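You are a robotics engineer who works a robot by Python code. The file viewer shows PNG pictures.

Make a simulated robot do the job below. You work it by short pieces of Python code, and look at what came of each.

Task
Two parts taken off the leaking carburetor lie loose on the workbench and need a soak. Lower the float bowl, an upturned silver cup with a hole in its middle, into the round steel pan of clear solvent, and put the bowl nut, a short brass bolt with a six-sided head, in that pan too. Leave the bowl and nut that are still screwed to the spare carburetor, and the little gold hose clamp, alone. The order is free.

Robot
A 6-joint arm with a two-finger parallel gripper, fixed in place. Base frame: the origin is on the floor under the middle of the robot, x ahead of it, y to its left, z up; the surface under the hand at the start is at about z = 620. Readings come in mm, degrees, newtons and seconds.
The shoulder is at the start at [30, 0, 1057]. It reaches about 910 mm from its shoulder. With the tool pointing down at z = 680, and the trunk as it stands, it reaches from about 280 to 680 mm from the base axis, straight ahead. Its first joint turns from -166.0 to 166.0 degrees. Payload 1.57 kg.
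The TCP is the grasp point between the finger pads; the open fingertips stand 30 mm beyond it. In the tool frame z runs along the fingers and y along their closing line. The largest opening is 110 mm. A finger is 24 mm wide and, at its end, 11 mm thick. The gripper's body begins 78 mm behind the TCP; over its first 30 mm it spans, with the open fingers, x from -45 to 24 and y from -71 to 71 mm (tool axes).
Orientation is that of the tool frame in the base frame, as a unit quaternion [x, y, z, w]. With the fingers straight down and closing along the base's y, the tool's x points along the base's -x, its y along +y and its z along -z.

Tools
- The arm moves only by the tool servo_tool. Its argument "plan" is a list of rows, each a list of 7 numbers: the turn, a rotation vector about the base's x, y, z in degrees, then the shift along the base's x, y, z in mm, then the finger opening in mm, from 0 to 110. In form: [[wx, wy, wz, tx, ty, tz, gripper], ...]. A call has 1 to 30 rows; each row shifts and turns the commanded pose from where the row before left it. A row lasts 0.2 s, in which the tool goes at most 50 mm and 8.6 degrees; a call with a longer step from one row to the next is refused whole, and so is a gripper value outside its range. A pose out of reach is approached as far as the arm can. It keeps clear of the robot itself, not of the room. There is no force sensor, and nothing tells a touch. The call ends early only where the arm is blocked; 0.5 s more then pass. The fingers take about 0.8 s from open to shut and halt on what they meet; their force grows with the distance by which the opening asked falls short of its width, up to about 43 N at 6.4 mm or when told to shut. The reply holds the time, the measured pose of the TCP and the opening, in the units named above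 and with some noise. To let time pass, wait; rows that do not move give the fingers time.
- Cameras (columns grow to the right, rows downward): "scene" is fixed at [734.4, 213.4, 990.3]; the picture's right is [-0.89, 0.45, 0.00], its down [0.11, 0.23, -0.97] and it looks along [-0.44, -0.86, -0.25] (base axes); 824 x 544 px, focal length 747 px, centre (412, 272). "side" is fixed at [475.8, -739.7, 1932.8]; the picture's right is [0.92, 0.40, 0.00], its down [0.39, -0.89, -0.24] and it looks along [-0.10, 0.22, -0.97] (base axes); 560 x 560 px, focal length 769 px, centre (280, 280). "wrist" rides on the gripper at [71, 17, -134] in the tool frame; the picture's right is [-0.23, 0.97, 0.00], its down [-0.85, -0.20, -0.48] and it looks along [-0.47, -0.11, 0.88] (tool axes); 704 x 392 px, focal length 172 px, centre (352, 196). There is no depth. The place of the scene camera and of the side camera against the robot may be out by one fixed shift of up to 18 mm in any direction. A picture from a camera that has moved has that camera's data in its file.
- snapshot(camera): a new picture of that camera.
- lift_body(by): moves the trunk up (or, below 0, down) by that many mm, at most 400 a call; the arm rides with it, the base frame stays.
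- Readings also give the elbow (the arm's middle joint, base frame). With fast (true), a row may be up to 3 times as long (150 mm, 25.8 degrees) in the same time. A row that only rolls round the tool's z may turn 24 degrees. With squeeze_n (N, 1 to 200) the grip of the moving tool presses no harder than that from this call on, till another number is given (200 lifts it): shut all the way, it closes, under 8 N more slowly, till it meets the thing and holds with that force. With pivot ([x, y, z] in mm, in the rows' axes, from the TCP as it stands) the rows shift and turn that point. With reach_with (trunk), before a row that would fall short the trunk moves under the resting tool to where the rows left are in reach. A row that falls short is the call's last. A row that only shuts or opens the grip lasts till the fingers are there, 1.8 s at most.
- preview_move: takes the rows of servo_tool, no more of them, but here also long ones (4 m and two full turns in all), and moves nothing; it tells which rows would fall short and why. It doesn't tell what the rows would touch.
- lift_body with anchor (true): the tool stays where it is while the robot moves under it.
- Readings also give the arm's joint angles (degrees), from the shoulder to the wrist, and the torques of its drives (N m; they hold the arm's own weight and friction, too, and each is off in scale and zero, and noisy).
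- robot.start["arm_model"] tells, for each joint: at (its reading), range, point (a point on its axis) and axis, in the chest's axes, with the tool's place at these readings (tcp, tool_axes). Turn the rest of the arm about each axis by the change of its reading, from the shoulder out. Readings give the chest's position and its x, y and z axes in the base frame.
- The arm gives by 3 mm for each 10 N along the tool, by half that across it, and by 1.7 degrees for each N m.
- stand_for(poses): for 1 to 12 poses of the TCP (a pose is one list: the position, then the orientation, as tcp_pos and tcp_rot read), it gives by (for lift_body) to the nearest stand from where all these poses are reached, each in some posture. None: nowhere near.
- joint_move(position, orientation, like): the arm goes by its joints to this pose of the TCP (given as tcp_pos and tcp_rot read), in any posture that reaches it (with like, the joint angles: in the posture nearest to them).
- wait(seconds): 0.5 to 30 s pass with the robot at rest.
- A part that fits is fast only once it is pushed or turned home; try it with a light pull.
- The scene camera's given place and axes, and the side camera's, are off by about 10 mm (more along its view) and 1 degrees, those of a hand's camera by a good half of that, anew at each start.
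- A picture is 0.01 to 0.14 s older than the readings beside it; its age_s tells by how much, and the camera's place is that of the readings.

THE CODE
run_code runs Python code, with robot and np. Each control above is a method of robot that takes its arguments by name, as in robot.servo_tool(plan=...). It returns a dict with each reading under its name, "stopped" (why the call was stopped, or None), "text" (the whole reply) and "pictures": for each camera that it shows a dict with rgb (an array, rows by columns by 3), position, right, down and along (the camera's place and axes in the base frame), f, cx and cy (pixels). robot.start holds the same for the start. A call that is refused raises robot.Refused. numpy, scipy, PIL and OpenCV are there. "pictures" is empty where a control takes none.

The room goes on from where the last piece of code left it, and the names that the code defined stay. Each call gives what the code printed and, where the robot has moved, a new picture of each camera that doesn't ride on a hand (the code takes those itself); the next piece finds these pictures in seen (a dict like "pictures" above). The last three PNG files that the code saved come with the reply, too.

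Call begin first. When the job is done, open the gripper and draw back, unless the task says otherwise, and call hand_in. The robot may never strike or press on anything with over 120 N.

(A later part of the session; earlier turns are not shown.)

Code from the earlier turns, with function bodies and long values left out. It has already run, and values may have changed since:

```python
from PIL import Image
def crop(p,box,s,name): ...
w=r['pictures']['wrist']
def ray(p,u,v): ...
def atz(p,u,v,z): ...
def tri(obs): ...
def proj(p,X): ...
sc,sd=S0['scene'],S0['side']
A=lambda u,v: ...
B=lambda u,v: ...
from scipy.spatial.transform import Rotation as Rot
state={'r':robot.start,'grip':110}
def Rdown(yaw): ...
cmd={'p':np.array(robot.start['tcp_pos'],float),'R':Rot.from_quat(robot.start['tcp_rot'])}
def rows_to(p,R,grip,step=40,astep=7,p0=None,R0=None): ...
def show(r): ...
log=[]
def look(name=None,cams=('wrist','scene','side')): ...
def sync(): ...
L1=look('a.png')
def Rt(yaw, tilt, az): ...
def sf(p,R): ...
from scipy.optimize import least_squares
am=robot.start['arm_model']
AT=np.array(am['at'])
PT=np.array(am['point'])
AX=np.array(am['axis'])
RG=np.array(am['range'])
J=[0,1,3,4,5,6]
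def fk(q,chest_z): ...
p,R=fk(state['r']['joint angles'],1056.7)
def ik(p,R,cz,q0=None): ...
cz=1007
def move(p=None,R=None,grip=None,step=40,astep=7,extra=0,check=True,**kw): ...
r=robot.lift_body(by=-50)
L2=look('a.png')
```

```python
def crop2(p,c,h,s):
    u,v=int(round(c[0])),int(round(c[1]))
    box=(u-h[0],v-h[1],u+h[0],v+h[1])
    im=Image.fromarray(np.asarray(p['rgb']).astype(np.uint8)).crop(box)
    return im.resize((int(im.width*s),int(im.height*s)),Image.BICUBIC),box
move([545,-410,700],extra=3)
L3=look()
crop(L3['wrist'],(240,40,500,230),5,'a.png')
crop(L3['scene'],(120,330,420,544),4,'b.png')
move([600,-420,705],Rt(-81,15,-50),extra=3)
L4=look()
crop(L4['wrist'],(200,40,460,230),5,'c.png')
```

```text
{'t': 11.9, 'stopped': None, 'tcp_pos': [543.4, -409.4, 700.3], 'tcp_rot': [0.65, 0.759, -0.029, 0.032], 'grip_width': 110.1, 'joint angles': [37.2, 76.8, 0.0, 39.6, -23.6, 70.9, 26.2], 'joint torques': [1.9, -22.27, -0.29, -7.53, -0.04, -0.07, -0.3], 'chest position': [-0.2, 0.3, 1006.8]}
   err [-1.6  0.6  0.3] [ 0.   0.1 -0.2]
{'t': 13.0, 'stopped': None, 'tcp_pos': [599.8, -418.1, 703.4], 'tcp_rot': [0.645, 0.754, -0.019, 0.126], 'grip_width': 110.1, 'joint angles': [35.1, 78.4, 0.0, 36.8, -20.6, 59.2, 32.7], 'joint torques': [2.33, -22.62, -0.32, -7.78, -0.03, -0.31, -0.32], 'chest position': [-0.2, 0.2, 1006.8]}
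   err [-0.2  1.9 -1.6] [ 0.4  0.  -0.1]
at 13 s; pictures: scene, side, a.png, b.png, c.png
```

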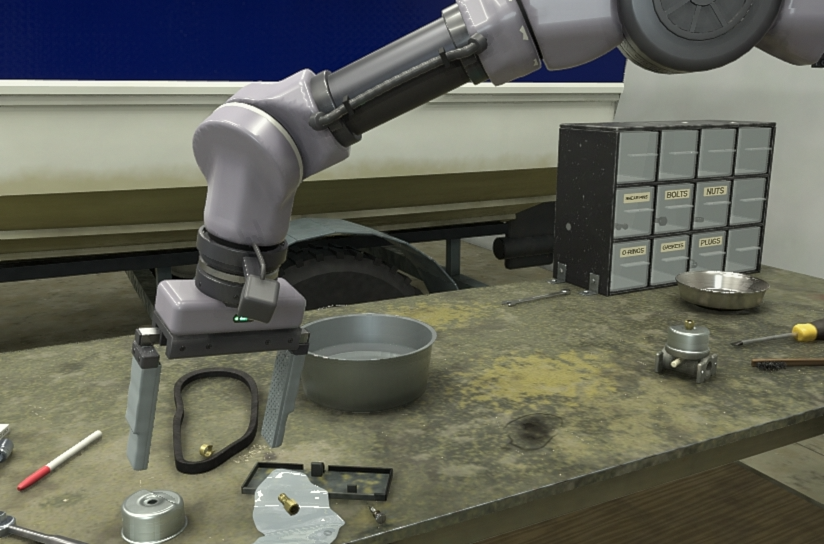

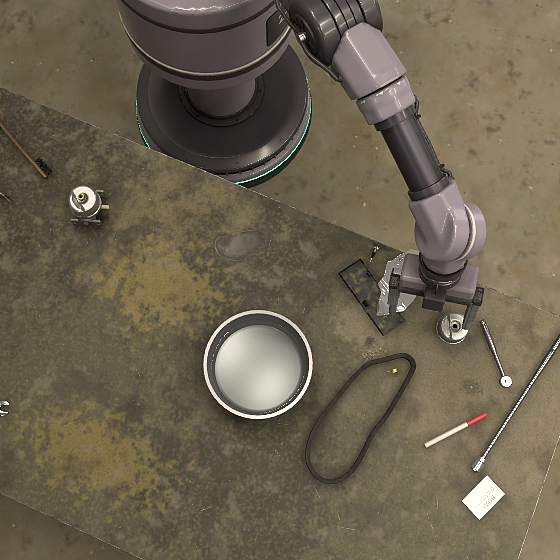

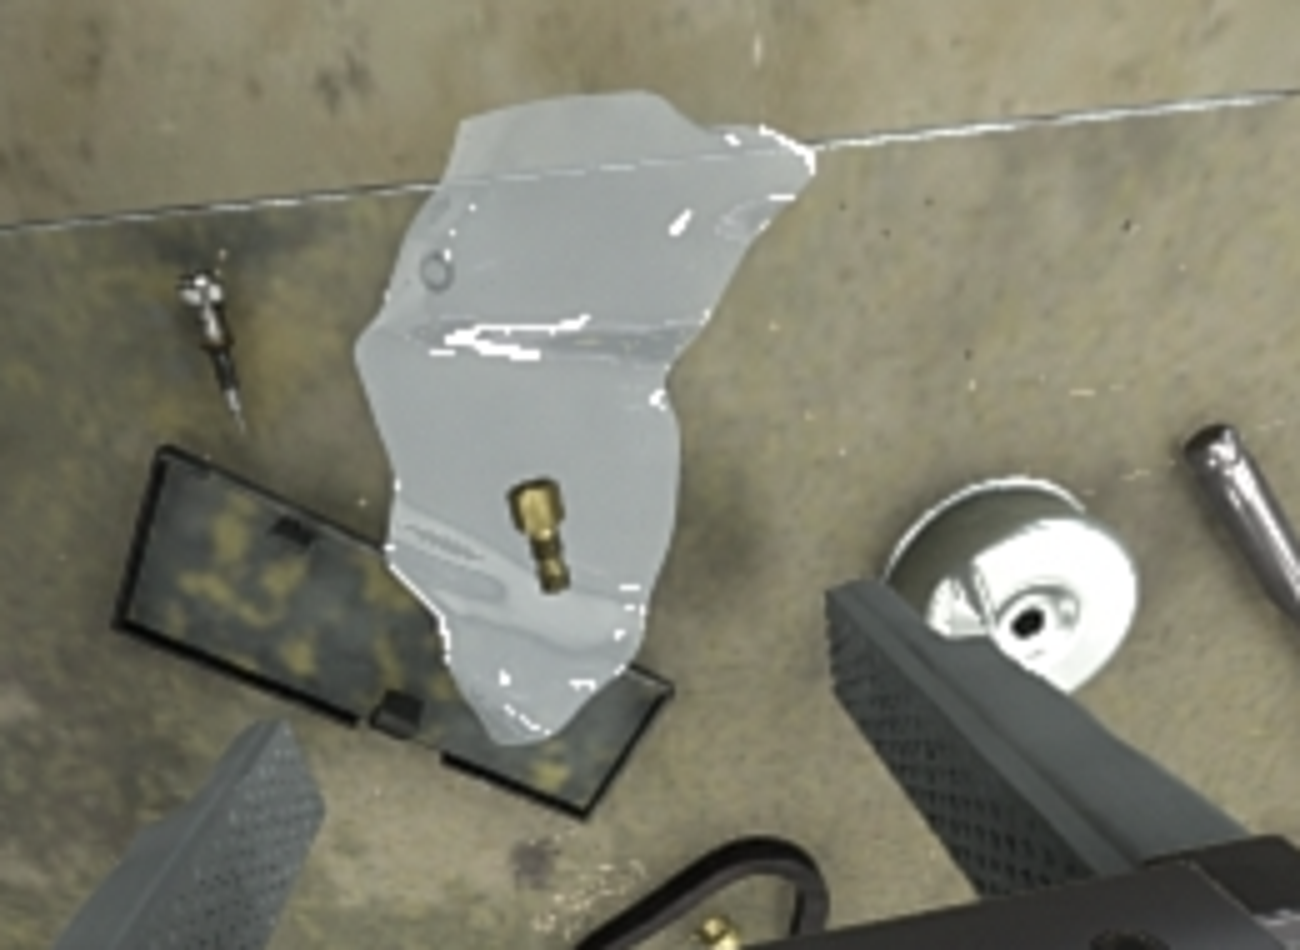

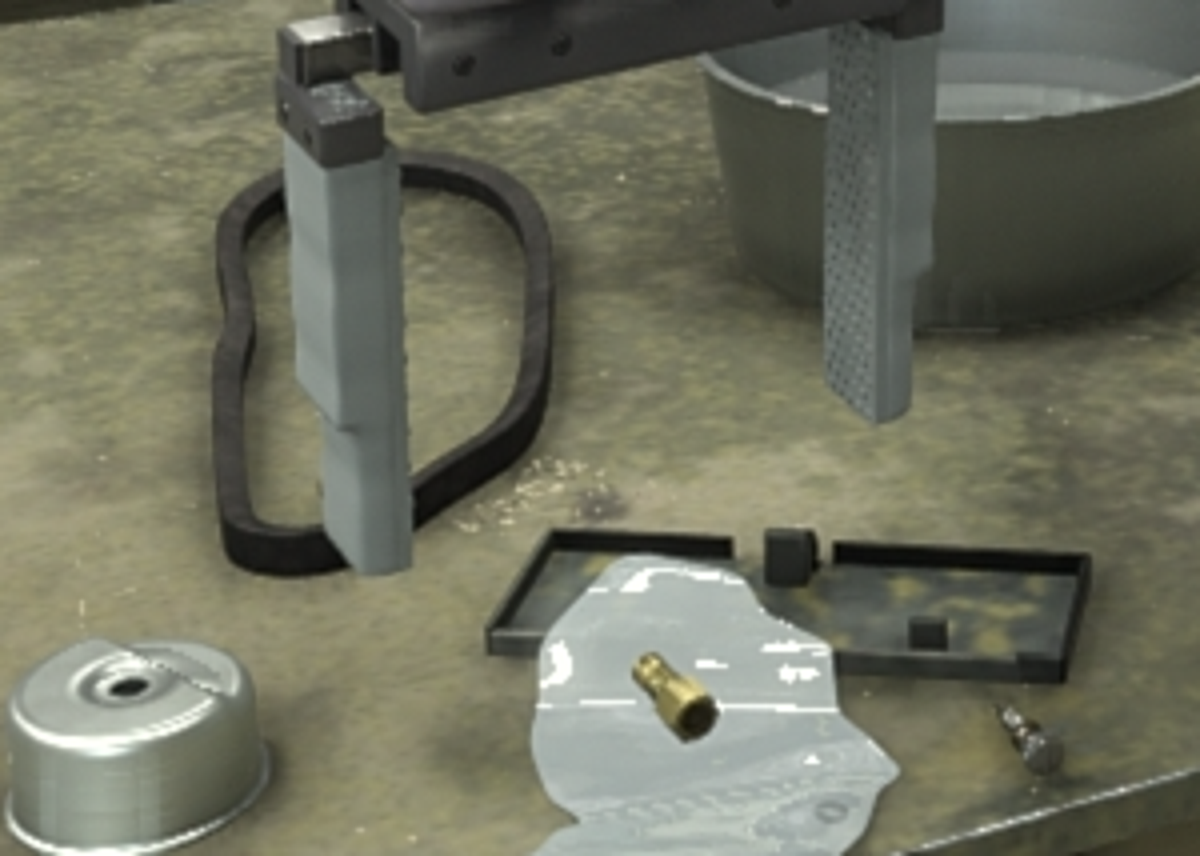

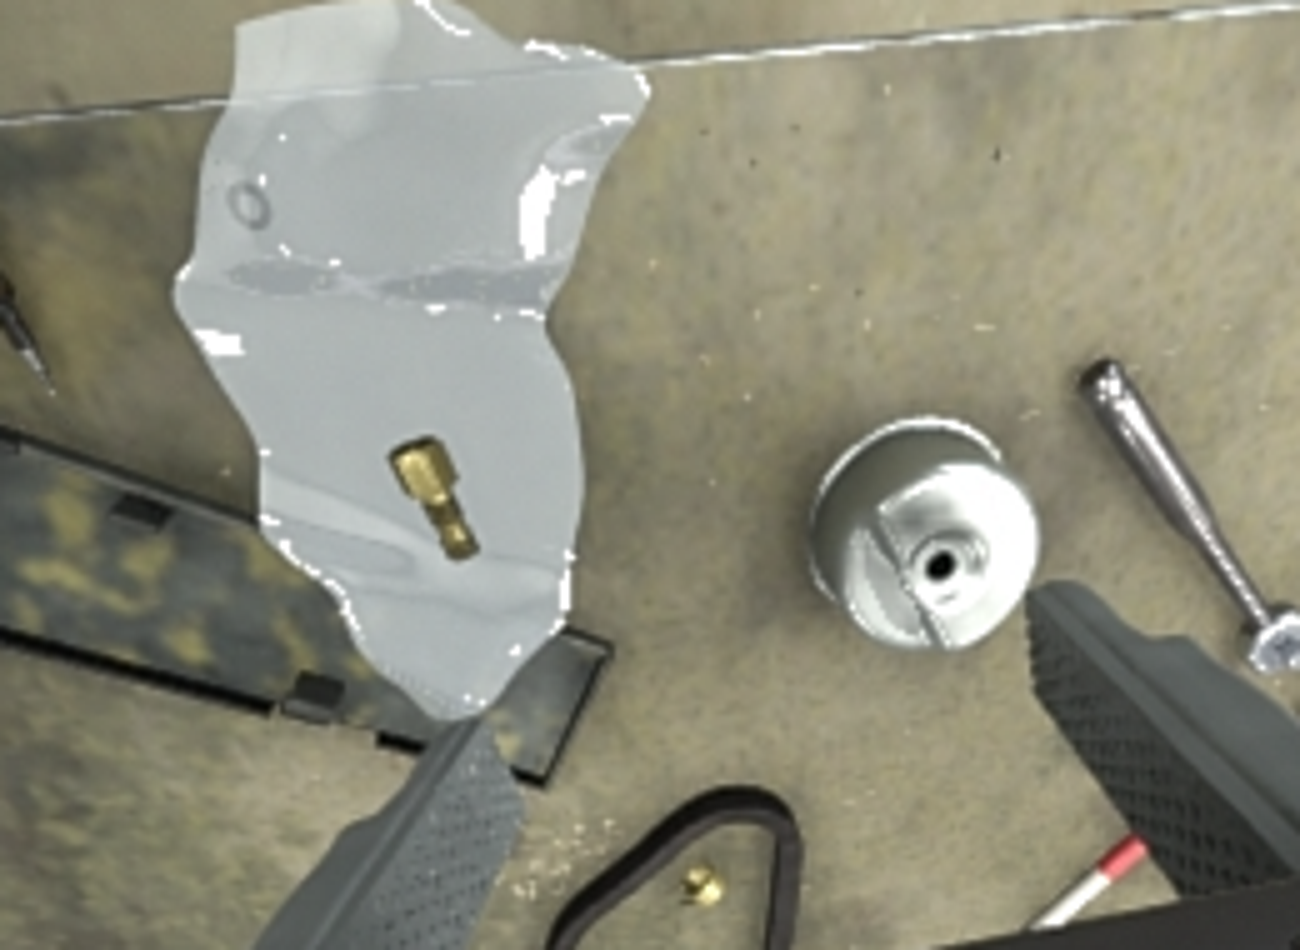

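```python
import cv2
L0={'wrist':w,'tcp':np.array(robot.start['tcp_pos']),'rot':Rot.from_quat(robot.start['tcp_rot'])}
def Rcam(p): return np.array([p['right'],p['down'],p['along']]).T
def corr(p,x,kind):
    # x: 3 shift, 3 rot (deg), both in the camera's own frame
    Rc=Rcam(p); U,_,Vt=np.linalg.svd(Rc); Rc=U@Vt
    Rn=Rc@Rot.from_rotvec(x[3:6],degrees=True).as_matrix()
    q=dict(p); q['position']=np.array(p['position'])+Rc@x[:3]; q['right'],q['down'],q['along']=Rn.T
    return q
def projN(p,X):
    d=np.asarray(X,float)-p['position'];z=d@p['along']
    return np.stack([p['cx']+p['f']*(d@p['right'])/z,p['cy']+p['f']*(d@p['down'])/z],-1)
def atzN(p,uv,z):
    d=p['along']+np.outer((uv[:,0]-p['cx'])/p['f'],p['right'])+np.outer((uv[:,1]-p['cy'])/p['f'],p['down'])
    return p['position']+d*((z-p['position'][2])/d[:,2])[:,None]
X0,X1,Y0,Y1=-150,900,-950,-300
gx,gy=np.meshgrid(np.arange(X0,X1,1.),np.arange(Y0,Y1,1.))
handmask=np.ones((392,704),np.uint8)
cv2.fillPoly(handmask,[np.array([[120,392],[185,300],[225,250],[265,200],[295,178],[310,200],[292,243],[420,220],[400,170],[405,150],[445,165],[490,203],[520,218],[525,255],[645,360],[645,392]])],0)
def ortho(p,z,wr):
    G=np.stack([gx,gy,np.full_like(gx,z)],-1);uv=projN(p,G).astype(np.float32)-0.5
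    im=cv2.remap(np.asarray(p['rgb']).astype(np.uint8),uv[...,0],uv[...,1],cv2.INTER_CUBIC)
    m=cv2.remap(handmask if wr else np.ones(p['rgb'].shape[:2],np.uint8),uv[...,0],uv[...,1],cv2.INTER_NEAREST)
    m[((G-p['position'])@p['along'])<30]=0
    return im,m
views=[(sd,'side'),(sc,'scene')]+[(L['wrist'],'wrist') for L in (L0,L1,L2,L3,L4)]
O=[ortho(p,612,k=='wrist') for p,k in views]
big=np.vstack([np.hstack([O[0][0],O[1][0]]),np.hstack([O[3][0]*O[3][1][...,None],O[4][0]*O[4][1][...,None]])])
Image.fromarray(big).resize((1575,975)).save('a.png')
```

```text
at 13 s; pictures: a.png
```

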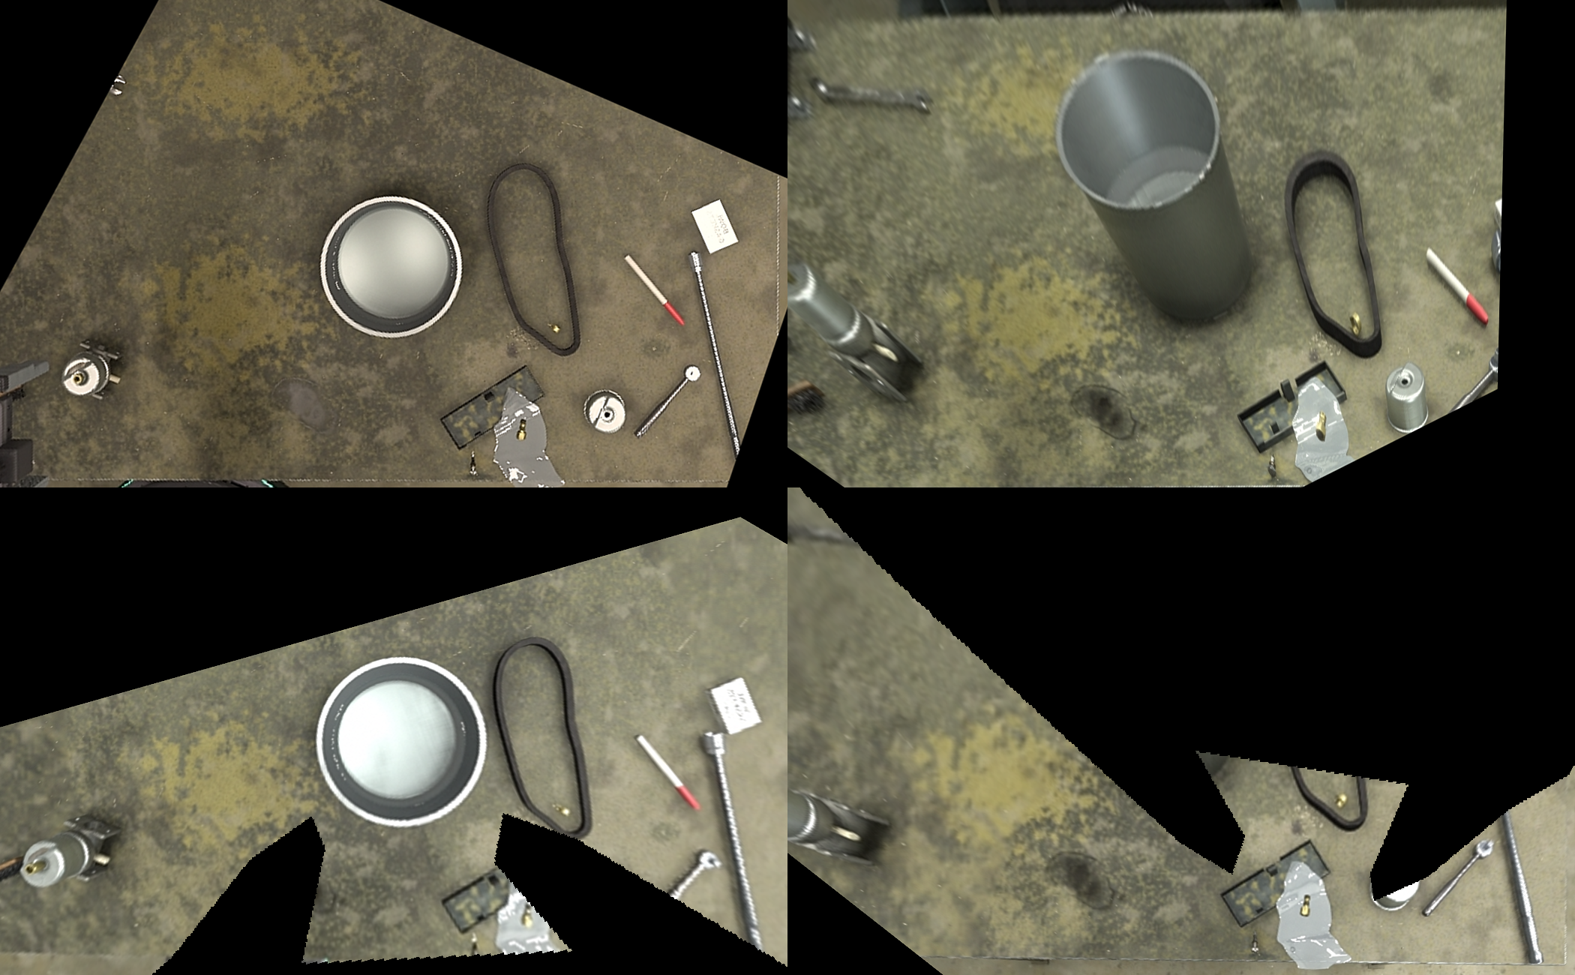

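```python
def prep(im):
    g=cv2.cvtColor(im,cv2.COLOR_RGB2GRAY).astype(np.float32)
    return cv2.GaussianBlur(g,(0,0),1.5)-cv2.GaussianBlur(g,(0,0),9)
def objmask(im):
    # keep only bench-like colour
    f=cv2.GaussianBlur(im,(0,0),1).astype(float); g=f.mean(2)
    bad=(g<48)|(g>185)|(f[...,2]>0.93*f[...,1])|(f[...,0]>1.5*f[...,1])
    return cv2.dilate(bad.astype(np.uint8),np.ones((5,5),np.uint8))==0
def matches(cv,z,srch,H=22,thr=0.6):
    O=[ortho(p,z,k=='wrist') for p,k in cv]
    P=[prep(o[0]) for o in O]; M=[(o[1]>0)&objmask(o[0])&(gy<-318)&(gy>-915)&(gx<870) for o in O]
    out=[]
    for i in range(len(cv)):
        for j in range(i+1,len(cv)):
            a=[];b=[]
            for y in range(H+srch,gx.shape[0]-H-srch,25):
                for x in range(H+srch,gx.shape[1]-H-srch,25):
                    if M[i][y-H:y+H+1,x-H:x+H+1].mean()<0.995 or M[j][y-H:y+H+1,x-H:x+H+1].mean()<0.97: continue
                    c=cv2.matchTemplate(P[j][y-H-srch:y+H+srch+1,x-H-srch:x+H+srch+1],P[i][y-H:y+H+1,x-H:x+H+1],cv2.TM_CCOEFF_NORMED)
                    _,m,_,(u,v)=cv2.minMaxLoc(c)
                    if m<thr or u in(0,2*srch) or v in(0,2*srch): continue
                    du=0.5*(c[v,u-1]-c[v,u+1])/(c[v,u-1]-2*m+c[v,u+1]);dv=0.5*(c[v-1,u]-c[v+1,u])/(c[v-1,u]-2*m+c[v+1,u])
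                    a.append([X0+x,Y0+y,z]);b.append([X0+x+u+du-srch,Y0+y+v+dv-srch,z])
            if len(a)>2: out.append((i,j,projN(cv[i][0],np.array(a)),projN(cv[j][0],np.array(b))))
    return out
IDX={'side':0,'scene':6,'wrist':12}
def cviews(x): return [(corr(p,x[IDX[k]:IDX[k]+6],k),k) for p,k in views]
extra_res=lambda x:np.zeros(0)
def res(x,MM):
    cv=cviews(x);r=[]
    for i,j,a,b in MM:
        r.append((atzN(cv[i][0],a,x[18])-atzN(cv[j][0],b,x[18]))[:,:2].ravel()/1.0)
    pr=x[:18]/np.array([15,15,20,1,1,1]*2+[5,5,6,.6,.6,.6])
    return np.concatenate(r+[pr,extra_res(x)])
x=np.zeros(19);x[18]=612
for srch in (28,8,5):
    MM=matches(cviews(x),x[18],srch)
    s=least_squares(res,x,args=(MM,),loss='soft_l1');x=s.x
    print([(i,j,len(a)) for i,j,a,b in MM]);print(x.round(2),np.median(np.abs(s.fun)))
```

```text
[(0, 1, 285), (0, 2, 168), (0, 3, 186), (0, 4, 146), (0, 5, 110), (0, 6, 62), (1, 2, 92), (1, 3, 75), (1, 4, 10), (1, 5, 9), (1, 6, 9), (2, 3, 98), (2, 4, 165), (2, 5, 155), (2, 6, 75), (3, 4, 107), (3, 5, 93), (3, 6, 61), (4, 5, 191), (4, 6, 100), (5, 6, 113)]
[-2.8850e+01 -6.4000e-01 -2.4310e+01 -1.9000e-01  1.0200e+00  5.9000e-01
  5.0700e+00 -3.5500e+00  2.0700e+01  9.2000e-01  3.4000e-01  2.9000e-01
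  4.4700e+00  4.0500e+00 -5.8700e+00 -1.0000e-01 -3.0000e-01  1.3000e+00
  6.2331e+02] 0.6771499650106421
[(0, 1, 338), (0, 2, 181), (0, 3, 224), (0, 4, 192), (0, 5, 176), (0, 6, 111), (1, 2, 212), (1, 3, 204), (1, 4, 213), (1, 5, 203), (1, 6, 110), (2, 3, 110), (2, 4, 170), (2, 5, 159), (2, 6, 61), (3, 4, 118), (3, 5, 107), (3, 6, 60), (4, 5, 205), (4, 6, 77), (5, 6, 113)]
[-2.7930e+01  3.6000e+00 -2.2400e+01 -3.0000e-02  9.8000e-01  5.8000e-01
  5.2200e+00 -3.2500e+00  2.1490e+01  8.9000e-01  3.3000e-01  2.7000e-01
  4.0300e+00  3.1100e+00 -5.2600e+00 -2.0000e-01 -2.5000e-01  1.3300e+00
  6.2248e+02] 0.5855839659109421
[(0, 1, 333), (0, 2, 180), (0, 3, 227), (0, 4, 193), (0, 5, 174), (0, 6, 84), (1, 2, 214), (1, 3, 204), (1, 4, 213), (1, 5, 197), (1, 6, 83), (2, 3, 109), (2, 4, 169), (2, 5, 159), (2, 6, 35), (3, 4, 114), (3, 5, 102), (3, 6, 43), (4, 5, 200), (4, 6, 51), (5, 6, 80)]
[-2.7220e+01  2.2200e+00 -2.1670e+01 -9.0000e-02  9.5000e-01  6.4000e-01
  4.4100e+00 -2.5000e+00  2.1680e+01  8.9000e-01  3.8000e-01  2.8000e-01
  4.0200e+00  2.7800e+00 -4.6200e+00 -2.0000e-01 -2.6000e-01  1.3800e+00
  6.2178e+02] 0.4739032251470121
at 13 s; pictures: none, as the robot has not moved
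```

```python
from PIL import ImageDraw
np.set_printoptions(suppress=True,precision=2)
def C(p,k): return corr(p,x[IDX[k]:IDX[k]+6],k)
def finger_edges(L,ztop=-10):
    E=[];g=L['grip']/2
    for s in(-1,1):
        c=[np.array([a,s*b,30.]) for a,b in((12,g),(-12,g),(-12,g+11),(12,g+11))]
        for i in range(4):
            E.append((c[i],c[(i+1)%4])); E.append((c[i],c[i]*[1,1,0]+[0,0,ztop]))
    return [(L['tcp']+L['rot'].apply(a),L['tcp']+L['rot'].apply(b)) for a,b in E]
def overlay(L,k,center,h,s,edges=None,pts=(),name=None):
    p=C(L[k],k); im,box=crop2(L[k],proj(p,center),h,s); d=ImageDraw.Draw(im)
    T=lambda X:tuple((proj(p,X)-box[:2])*s)
    for a,b in (finger_edges(L) if edges is None else edges): d.line([T(a),T(b)],fill=(255,0,0),width=1)
    for X in pts:
        u,v=T(X); d.ellipse([u-2,v-2,u+2,v+2],fill=(0,255,255))
    if name: im.save(name)
    print(k,'box',box,'scale',s)
    return im
tip=lambda L:L['tcp']+L['rot'].apply([0,0,30])
overlay(L3,'scene',tip(L3),(110,70),6,name='a.png')
overlay(L3,'wrist',tip(L3),(100,60),7,name='b.png')
overlay(L4,'scene',tip(L4),(110,70),6,name='c.png')
```

```text
scene box (171, 379, 391, 519) scale 6
wrist box (248, 121, 448, 241) scale 7
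scene box (100, 384, 320, 524) scale 6
at 13 s; pictures: a.png, b.png, c.png
```

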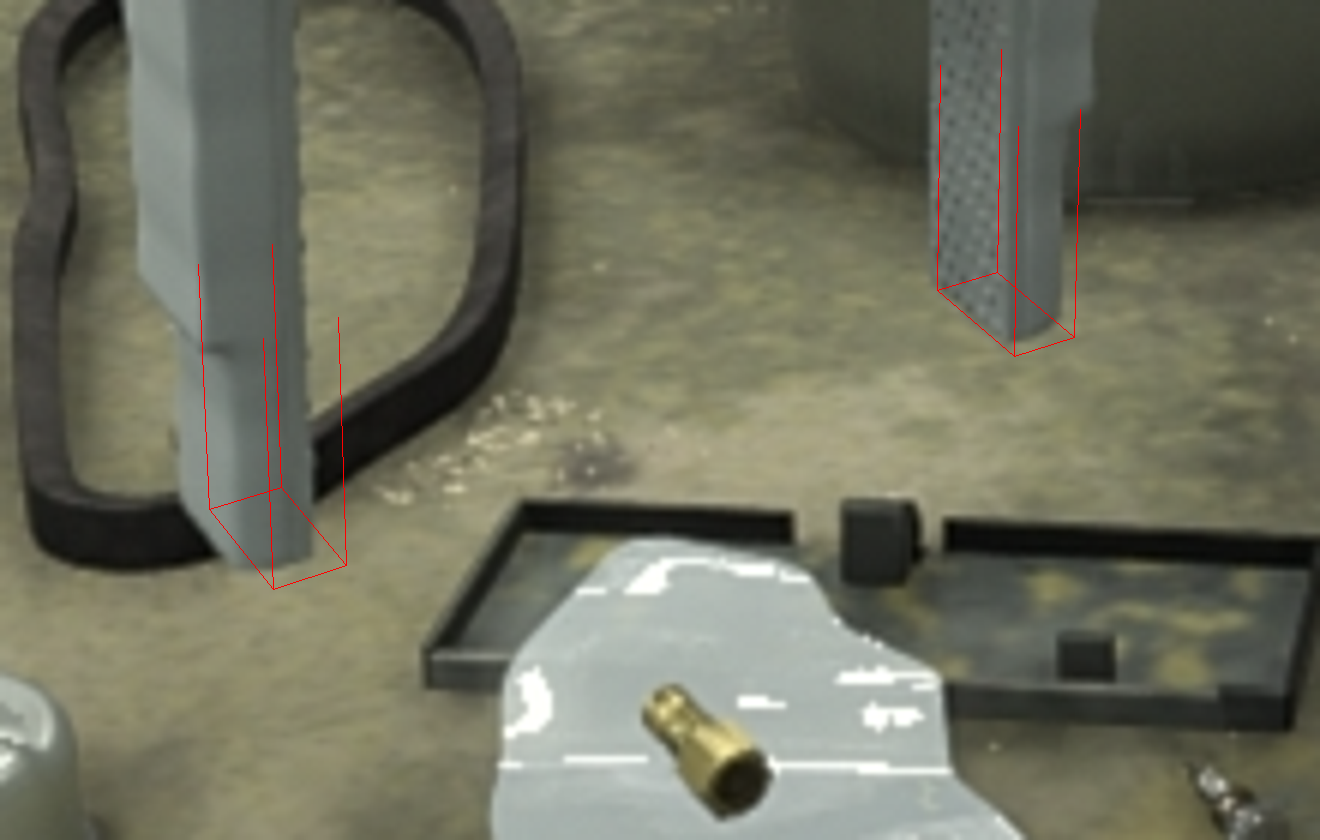

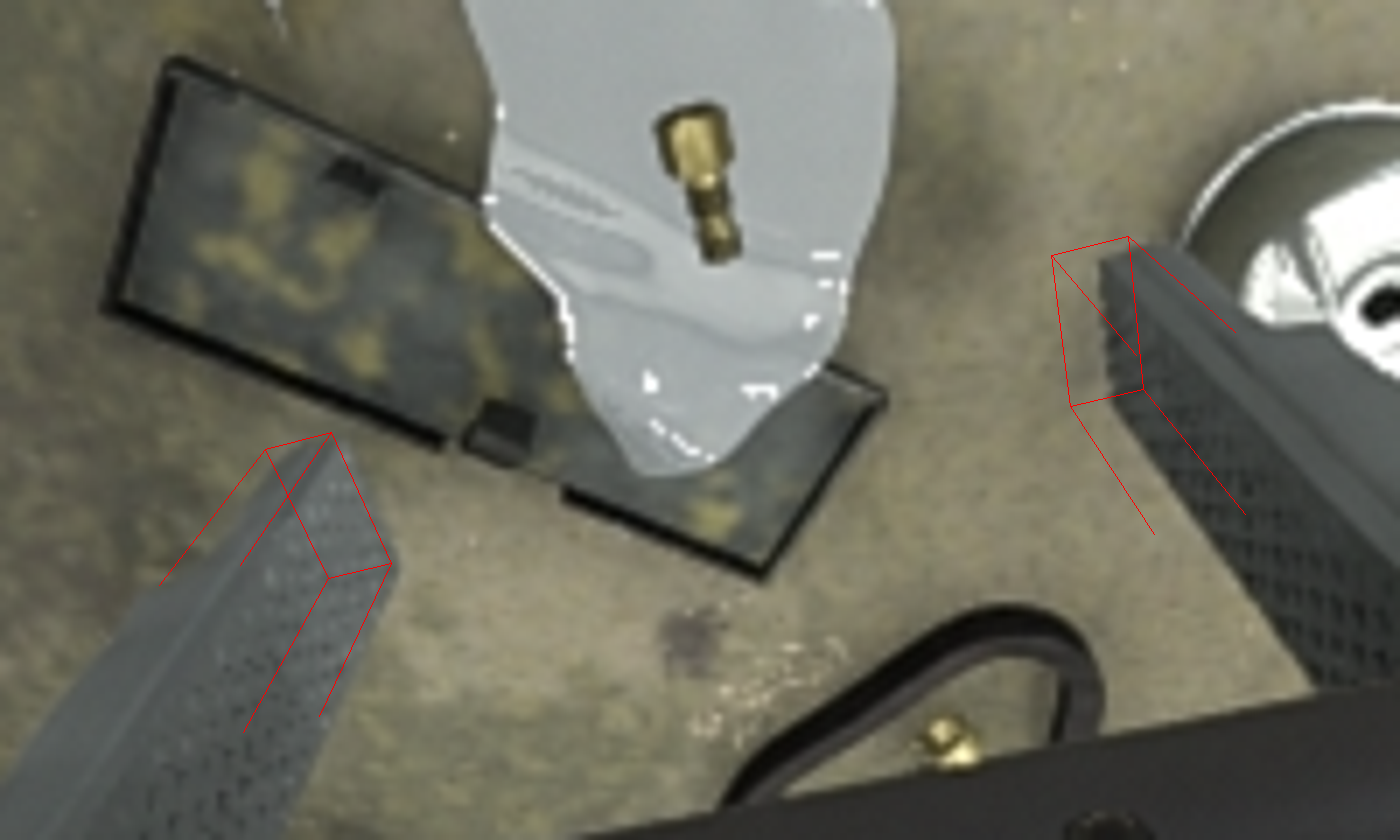

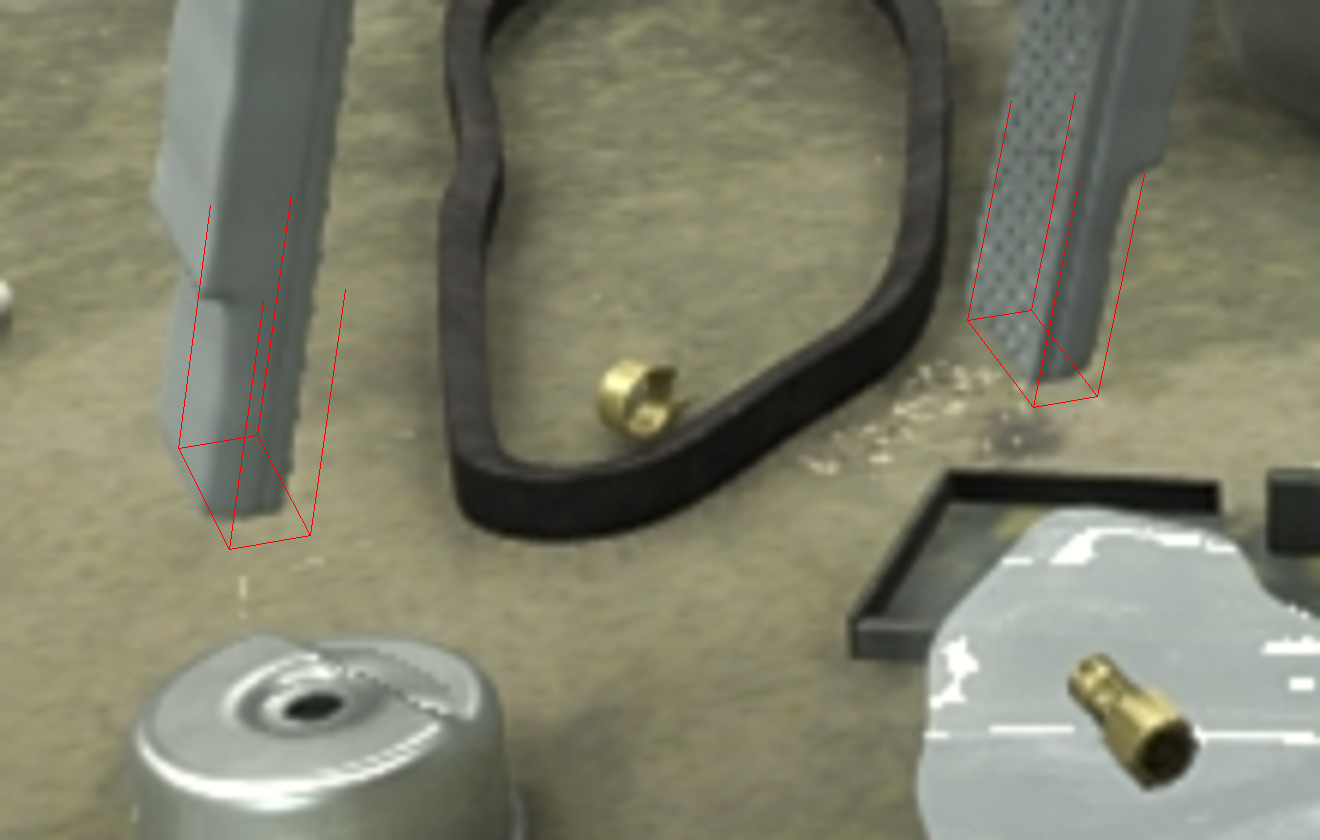

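```python
move([555,-385,700],Rt(-81,5,-81),grip=0,extra=6)
L5=look()
overlay(L5,'scene',tip(L5)+[0,0,-10],(70,70),7,name='a.png')
overlay(L5,'wrist',tip(L5),(70,60),8,name='b.png')
move(grip=30,extra=6)
L6=look()
a=overlay(L6,'scene',tip(L6)+[0,0,-10],(50,70),7)
b=overlay(L6,'wrist',tip(L6),(50,70),7)
Image.fromarray(np.hstack([np.array(a),np.array(b)])).save('c.png')
```

```text
{'t': 14.7, 'stopped': None, 'tcp_pos': [553.3, -384.7, 698.9], 'tcp_rot': [0.649, 0.76, -0.031, 0.032], 'grip_width': 0.0, 'joint angles': [34.8, 74.6, 0.0, 44.5, -23.0, 67.8, 29.9], 'joint torques': [2.14, -21.61, -0.39, -7.5, -0.13, 0.01, -0.33], 'chest position': [-0.2, 0.3, 1006.8]}
   err [-1.7  0.3 -1.1] [-0.1  0.3 -0. ]
scene box (209, 405, 349, 545) scale 7
wrist box (278, 121, 418, 241) scale 8
{'t': 16.7, 'stopped': None, 'tcp_pos': [553.3, -384.7, 698.9], 'tcp_rot': [0.649, 0.76, -0.031, 0.032], 'grip_width': 29.9, 'joint angles': [34.8, 74.6, 0.0, 44.5, -23.0, 67.8, 29.9], 'joint torques': [2.13, -21.69, -0.48, -7.41, -0.12, -0.03, -0.34], 'chest position': [-0.2, 0.3, 1006.8]}
   err [-1.7  0.3 -1.1] [-0.1  0.3 -0. ]
scene box (229, 405, 329, 545) scale 7
wrist box (298, 111, 398, 251) scale 7
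at 17 s; pictures: scene, side, a.png, b.png, c.png
```

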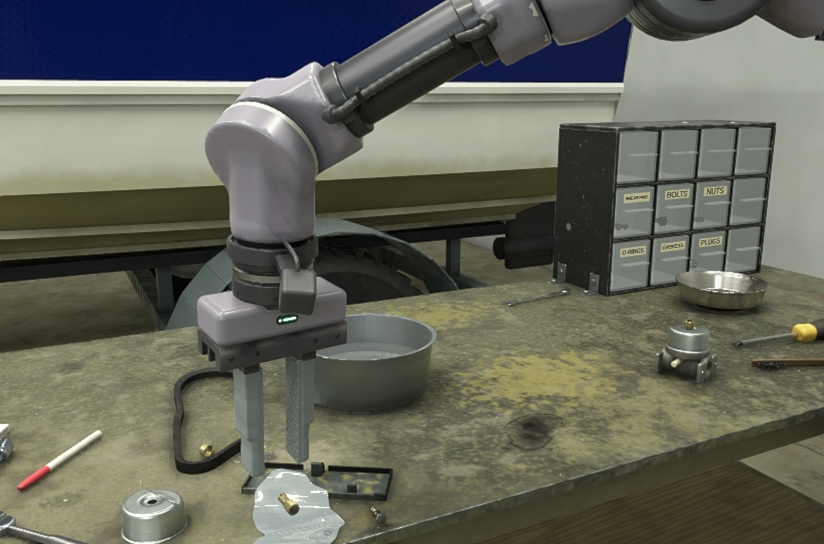

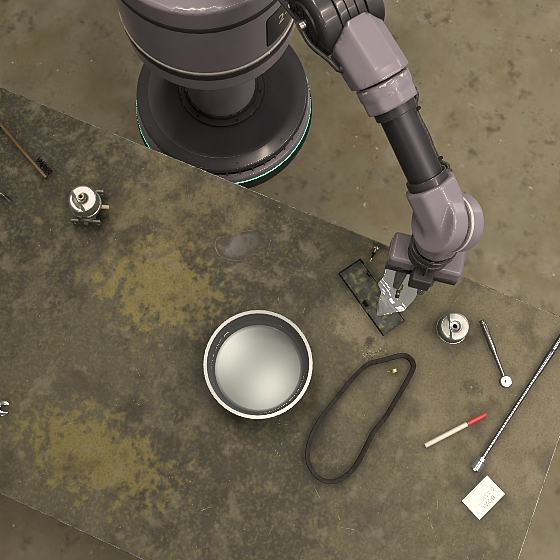

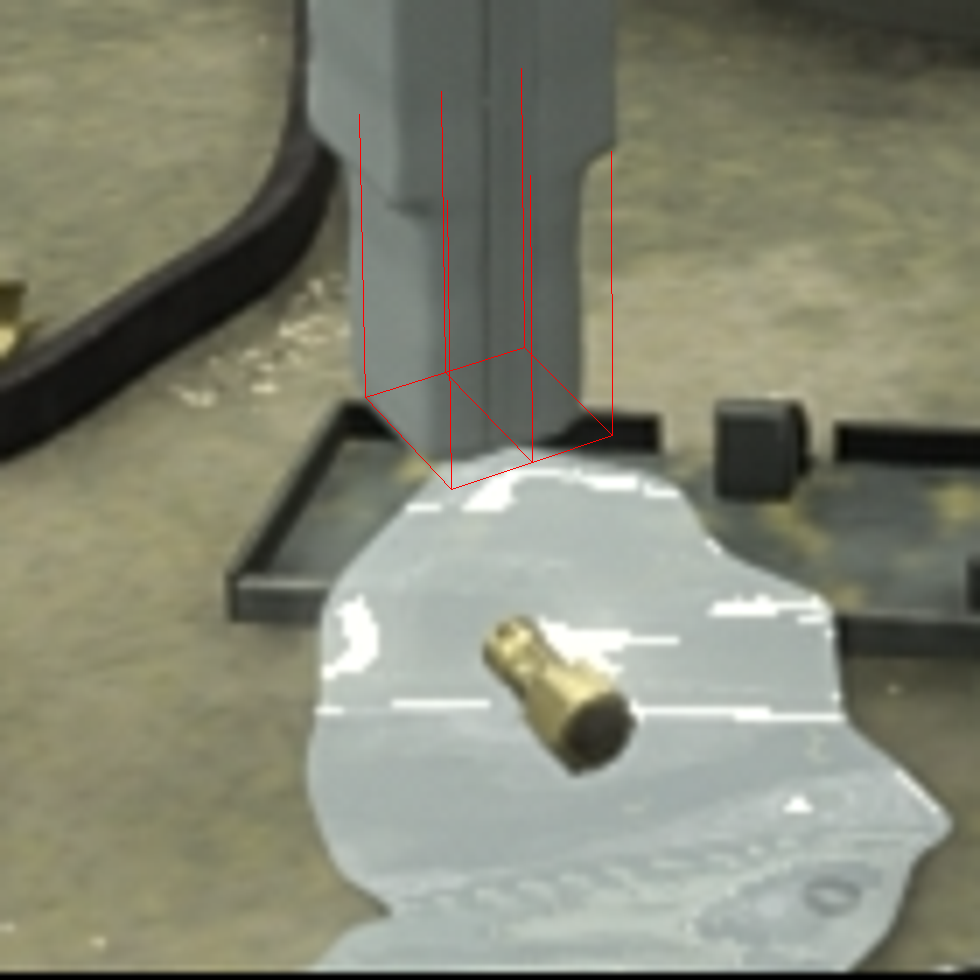

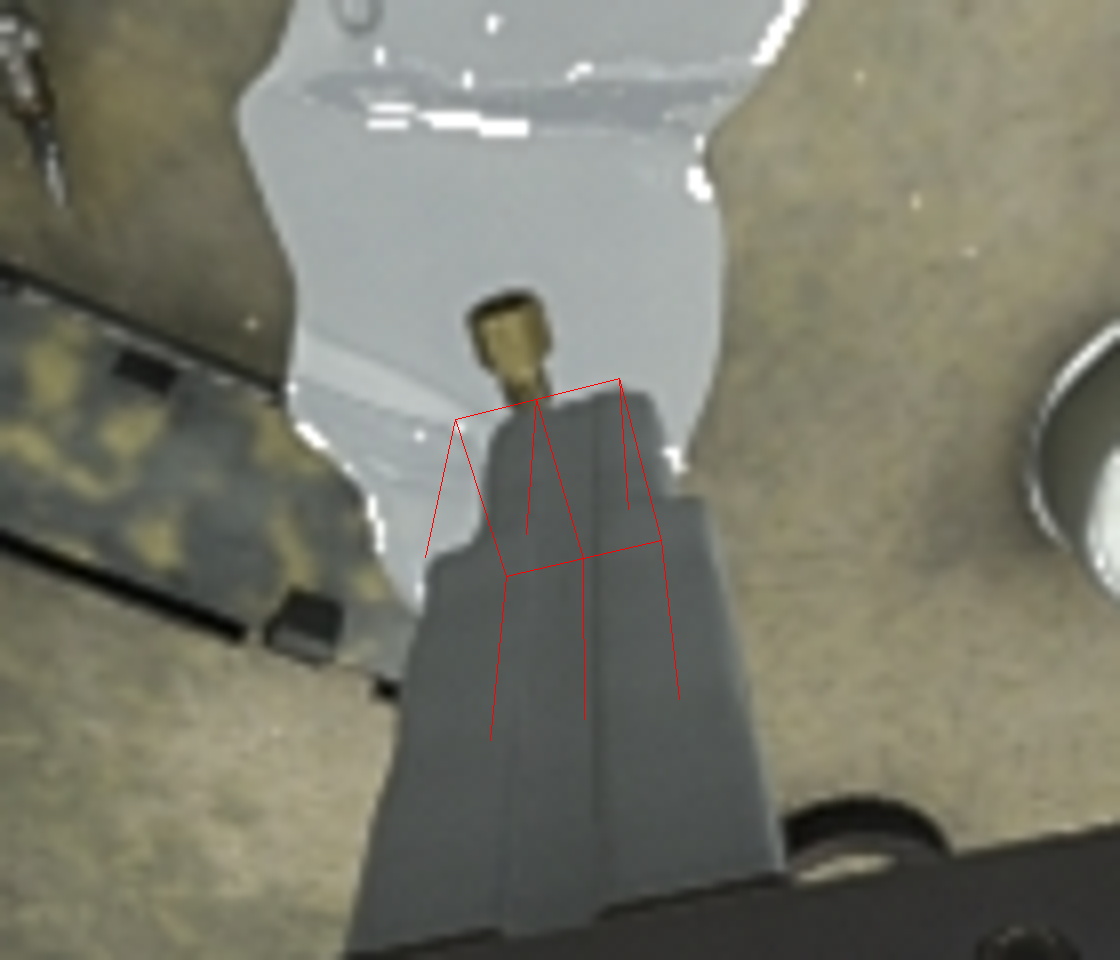

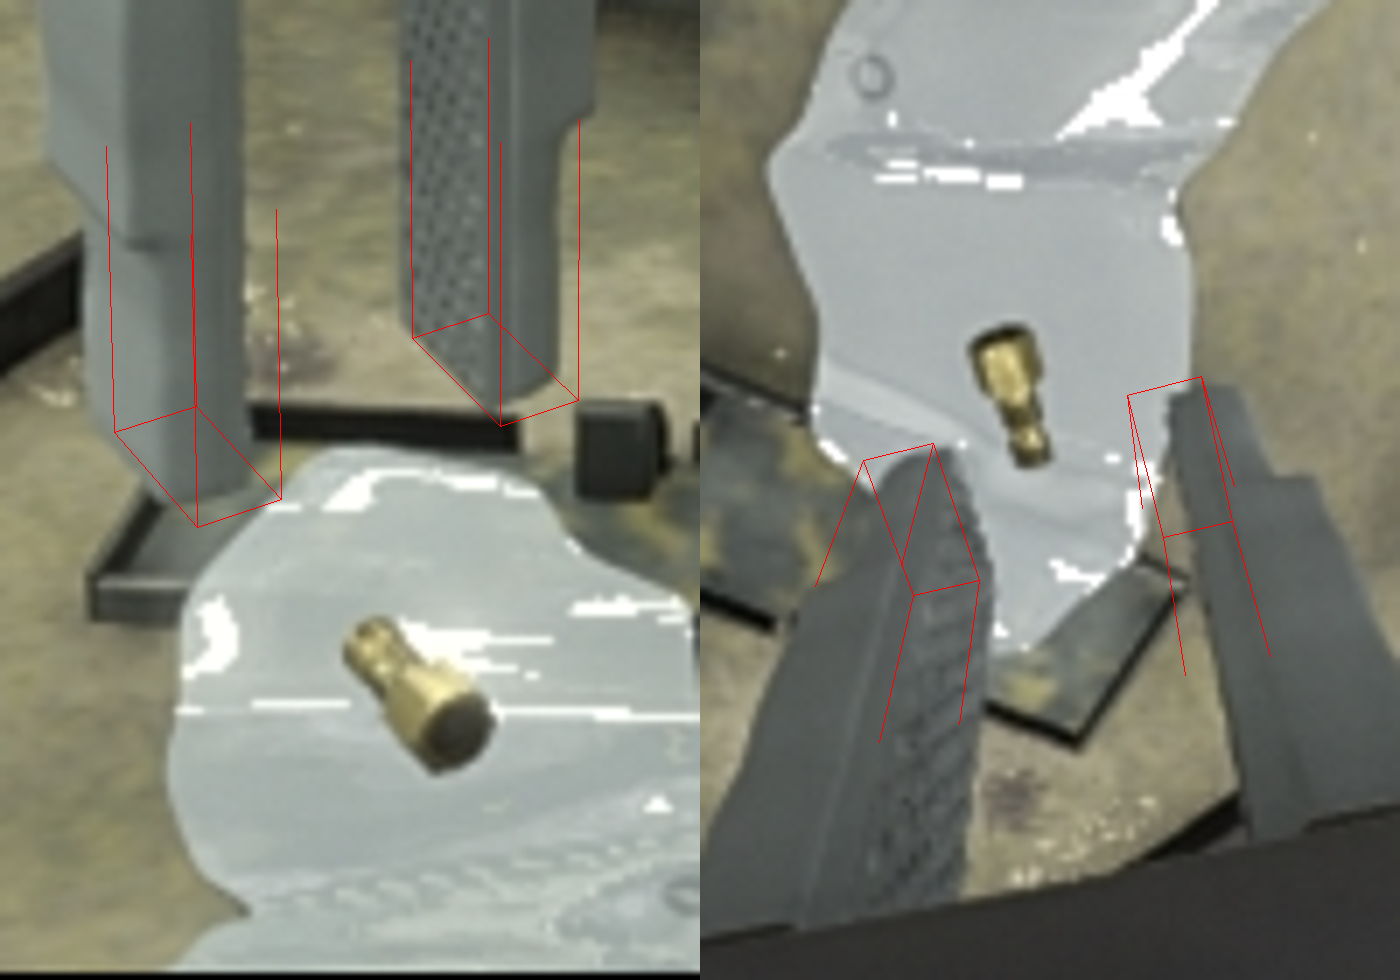

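```python
fobs=[]
for L,k,pt,sh in [(L5,'scene',[0,0,30],(-3.2,-2.3)),(L6,'scene',[0,0,30],(-3.3,-2.5)),(L3,'scene',[0,0,30],(-3.5,-2.0)),(L4,'scene',[0,0,30],(-2.2,-3.5)),
                  (L5,'wrist',[12,0,30],(4.2,0.0)),(L3,'wrist',[12,0,30],(3.3,0.0))]:
    X=L['tcp']+L['rot'].apply(pt); fobs.append((L[k],k,X,proj(C(L[k],k),X)+sh))
views=[(sd,'side'),(sc,'scene')]+[(L['wrist'],'wrist') for L in (L0,L1,L2,L3,L4,L6)]
MM=matches(cviews(x),x[18],5)
NV=len(views)-2
def cviews2(y):
    cv=cviews(y[:19])
    return cv[:2]+[(corr(p,y[19+6*i:25+6*i],k),k) for i,(p,k) in enumerate(cv[2:])]
def res2(y):
    cv=cviews2(y);r=[]
    for i,j,a,b in MM:
        r.append((atzN(cv[i][0],a,y[18])-atzN(cv[j][0],b,y[18]))[:,:2].ravel()/3.0)
    r.append(y[:18]/np.array([20,20,20,1,1,1]*2+[5,5,6,.6,.6,.6]))
    r.append(y[19:]/np.array([.6,.6,.6,.15,.15,.15]*NV))
    for p,k,X,uv in fobs: r.append((proj(corr(p,y[IDX[k]:IDX[k]+6],k),X)-uv)/0.5)
    return np.concatenate(r)
s=least_squares(res2,np.r_[x,np.zeros(6*NV)],loss='soft_l1');y=s.x
print(y[:19]);print(y[19:].reshape(-1,6));print(s.fun[-12:]*0.5,np.median(np.abs(s.fun))*3)
x_old=x.copy();x=y[:19].copy()
cv=cviews2(y);SD,SC=cv[0][0],cv[1][0];W0,W1,W2,W3,W4,W6=[c[0] for c in cv[2:]]
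A=lambda u,v:(SC,80+u/3.5,340+v/3.5)
B=lambda u,v:(SD,320+u/5,220+v/5)
c3=lambda u,v:(W3,240+u/5,40+v/5)
c4=lambda u,v:(W4,200+u/5,40+v/5)
c6=lambda u,v:(W6,298+(u-700)/7,111+v/7)
s6=lambda u,v:(SC,229+u/7,405+v/7)
print('bowl hole',tri([A(253,566),B(675,530),c3(1028,623),c4(939,566)]))
print('bolt head end',tri([s6(460,735),B(400,316),c3(533,488),c4(415,447),c6(1001,337)]))
print('bolt tip',tri([s6(368,642),B(385,388),c3(555,587),c4(463,552),c6(1033,460)]))
print('washer',tri([c3(436,271),c4(250,205),c6(871,77),(SC,209+832/7,405+893/7)]))
print('tray corner D',tri([A(567,518),B(421,499),c3(675,686),c4(614,647)]))
print('clamp',tri([A(441,387),B(373,753),c4(702,885)]))
```

```text
[-13.01   4.2   -7.82  -0.09   0.3    0.27   9.18   1.71  30.56   0.94
   0.04   0.14   0.08   0.94   0.55  -0.33  -0.1    0.98 619.22]
[[-0.11  0.1  -0.04 -0.02  0.02 -0.04]
 [ 0.21 -1.08  0.25  0.11  0.4   0.17]
 [ 1.23 -0.65 -0.1   0.06  0.07 -0.03]
 [ 0.03 -0.2   0.4  -0.   -0.04  0.02]
 [-0.02  0.11 -0.82  0.04 -0.11 -0.05]
 [-0.25 -0.14 -0.09  0.04 -0.03  0.04]]
[ 0.03  0.01  0.13  0.21  0.67 -0.39 -1.61  0.83 -0.78  0.59  0.14  0.59] 0.09204020187110018
bowl hole (array([ 653.4, -415. ,  643.4]), [0.3, 0.2, 0.1, 0.4])
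bolt head end (array([ 541.8, -377.8,  625.6]), [0.7, 1.4, 0.9, 0.6, 0.4])
bolt tip (array([ 545.2, -402.7,  625.4]), [0.3, 0.3, 0.2, 0.3, 0.2])
washer (array([ 527. , -334.4,  623.3]), [0.0, 0.2, 0.1, 0.1])
tray corner D (array([ 573.2, -434. ,  624.6]), [1.0, 2.0, 1.1, 1.2])
clamp (array([ 587.2, -523.9,  625.8]), [0.2, 0.6, 0.8])
at 17 s; pictures: none, as the robot has not moved
```

```python
def fitcircle(obs,x0):
    def f(c):
        return np.array([np.linalg.norm(atz(p,u,v,c[2])[:2]-c[:2])-c[3] for p,u,v in obs])
    s=least_squares(f,x0);return s.x,np.abs(s.fun).max()
sp=lambda u,v:(SC,270+u/6,290+v/6)
w1=lambda u,v:(W1,u/2,v/2)
rim=[sp(126,295),sp(1002,272),sp(580,140),sp(540,424),sp(300,178),sp(860,172),w1(561,215),w1(792,215),w1(674,87),w1(680,344),(SD,203.5,364),(SD,313,364),(SD,258,310),(SD,258,419)]
print('rim outer',fitcircle(rim,[375,-610,685,90]))
print('rim inner',fitcircle([sp(155,292),sp(972,272),sp(580,149),w1(571,215),w1(782,215),w1(674,100),w1(680,335)],[375,-610,685,90]))
print('floor',[atz(*w1(u,v),622) for u,v in((600,220),(761,220),(680,131),(680,310))])
def orthoview(p,c,z,h=60,s=8):
    a=np.arange(-h,h,1/s);GX,GY=np.meshgrid(c[0]+a,c[1]-a)
    uv=projN(p,np.stack([GX,GY,np.full_like(GX,z)],-1)).astype(np.float32)-0.5
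    im=Image.fromarray(cv2.remap(np.asarray(p['rgb']).astype(np.uint8),uv[...,0],uv[...,1],cv2.INTER_CUBIC))
    return im,(lambda X:((X[0]-c[0]+h)*s,(c[1]-X[1]+h)*s))
Lg={'tcp':np.array([542.5,-383.5,652]),'rot':Rdown(-82),'grip':26}
im,T=orthoview(W3,(543,-390),625.5);d=ImageDraw.Draw(im)
for a,b in finger_edges(Lg): d.line([T(a),T(b)],fill=(255,0,0))
im.save('a.png')
for t in(0,2,4): print(t,ik([542.5,-383.5,651],Rt(-82,t,-82),1007))
```

```text
rim outer (array([ 373.25, -611.96,  690.45,   89.23]), np.float64(1.5171394791341584))
rim inner (array([ 372.98, -612.83,  690.64,   82.15]), np.float64(0.9095026981111687))
floor [array([ 444.03, -642.55,  622.  ]), array([ 298.27, -598.94,  622.  ]), array([ 350.17, -685.33,  622.  ]), array([ 398.99, -539.68,  622.  ])]
0 (array([ 36.9,  82.6,   0. ,  36.2, -20. ,  72. ,  25.2]), 0.0)
2 (array([ 36.3,  80.6,   0. ,  40.7, -20.1,  67.3,  28.2]), 0.0)
4 (array([ 35.8,  78.9,   0. ,  44.5, -20.6,  63.1,  31.2]), 0.0)
at 17 s; pictures: a.png
```

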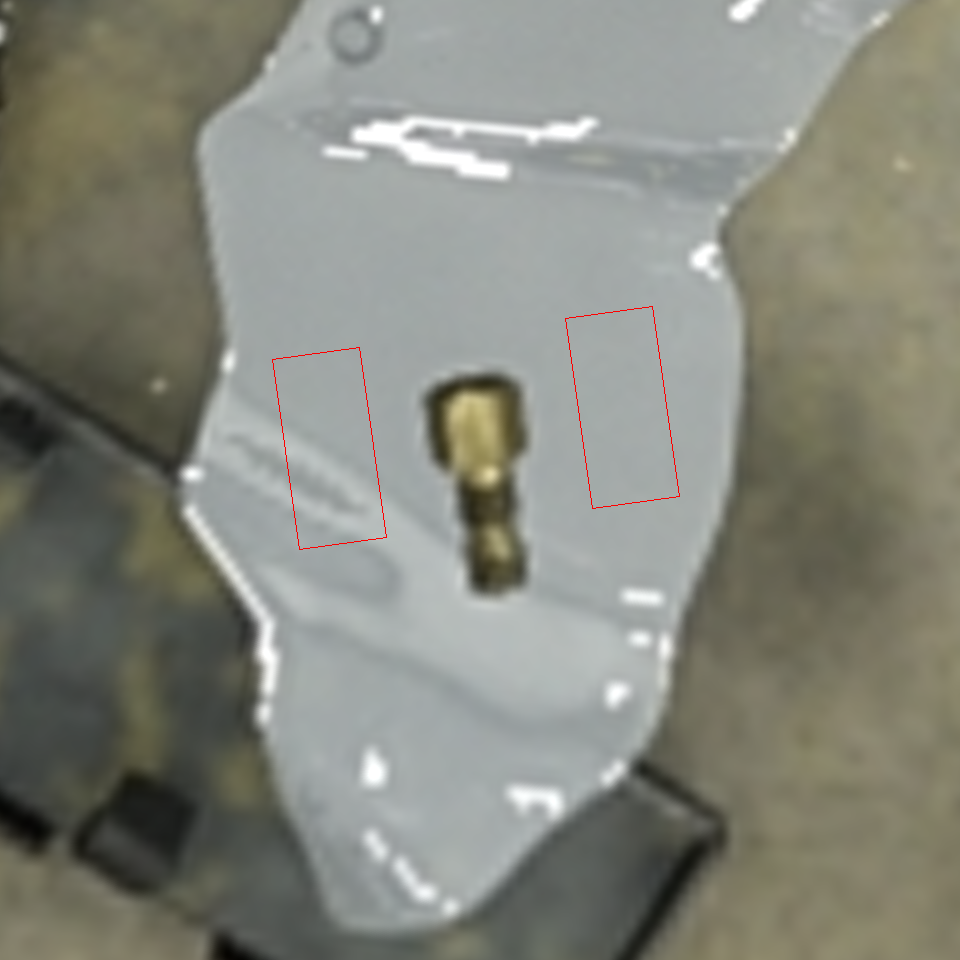

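```python
def fine(p,R=None,grip=None,tol=0.6,n=2,step=10,**kw):
    # go to p, then trim by the measured error
    p=np.array(p,float)
    r=move(p,R,grip,step=step,extra=2,**kw)
    for _ in range(n):
        e=p-np.array(r['tcp_pos'])
        if np.linalg.norm(e)<tol: break
        q=cmd['p']+e; r=move(q,extra=2,**kw); cmd['p']=p.copy()
    return r
fine([542.2,-381,668],Rt(-82,1,-82),grip=23)
L7=look()
a=overlay(L7,'scene',tip(L7)+[0,0,-5],(45,45),8)
b=overlay(L7,'wrist',tip(L7),(45,45),8)
Image.fromarray(np.hstack([np.array(a),np.array(b)])).save('c.png')
```

```text
{'t': 18.1, 'stopped': None, 'tcp_pos': [543.5, -380.7, 668.2], 'tcp_rot': [0.656, 0.755, -0.005, 0.004], 'grip_width': 23.2, 'joint angles': [36.4, 79.0, 0.0, 40.9, -20.1, 70.1, 26.6], 'joint torques': [2.29, -22.28, -0.23, -7.18, 0.05, -0.04, -0.32], 'chest position': [-0.3, 0.3, 1006.8]}
   err [1.3 0.3 0.2] [0.3 0.2 0. ]
{'t': 18.8, 'stopped': None, 'tcp_pos': [541.6, -381.3, 667.7], 'tcp_rot': [0.656, 0.755, -0.005, 0.004], 'grip_width': 23.2, 'joint angles': [36.5, 78.7, 0.0, 41.5, -20.0, 69.7, 26.7], 'joint torques': [1.91, -21.37, -0.27, -7.61, -0.07, 0.14, -0.34], 'chest position': [-0.2, 0.3, 1006.8]}
   err [ 0.7  0.  -0.1] [0.3 0.2 0. ]
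{'t': 19.5, 'stopped': None, 'tcp_pos': [542.0, -379.9, 668.0], 'tcp_rot': [0.656, 0.755, -0.005, 0.004], 'grip_width': 23.2, 'joint angles': [36.4, 78.7, 0.0, 41.6, -20.0, 69.7, 26.8], 'joint torques': [2.13, -21.86, -0.33, -7.7, -0.06, 0.05, -0.34], 'chest position': [-0.2, 0.3, 1006.8]}
   err [-0.8  0.8 -0.3] [0.3 0.2 0. ]
scene box (248, 455, 338, 545) scale 8
wrist box (308, 134, 398, 224) scale 8
at 20 s; pictures: scene, side, c.png
```

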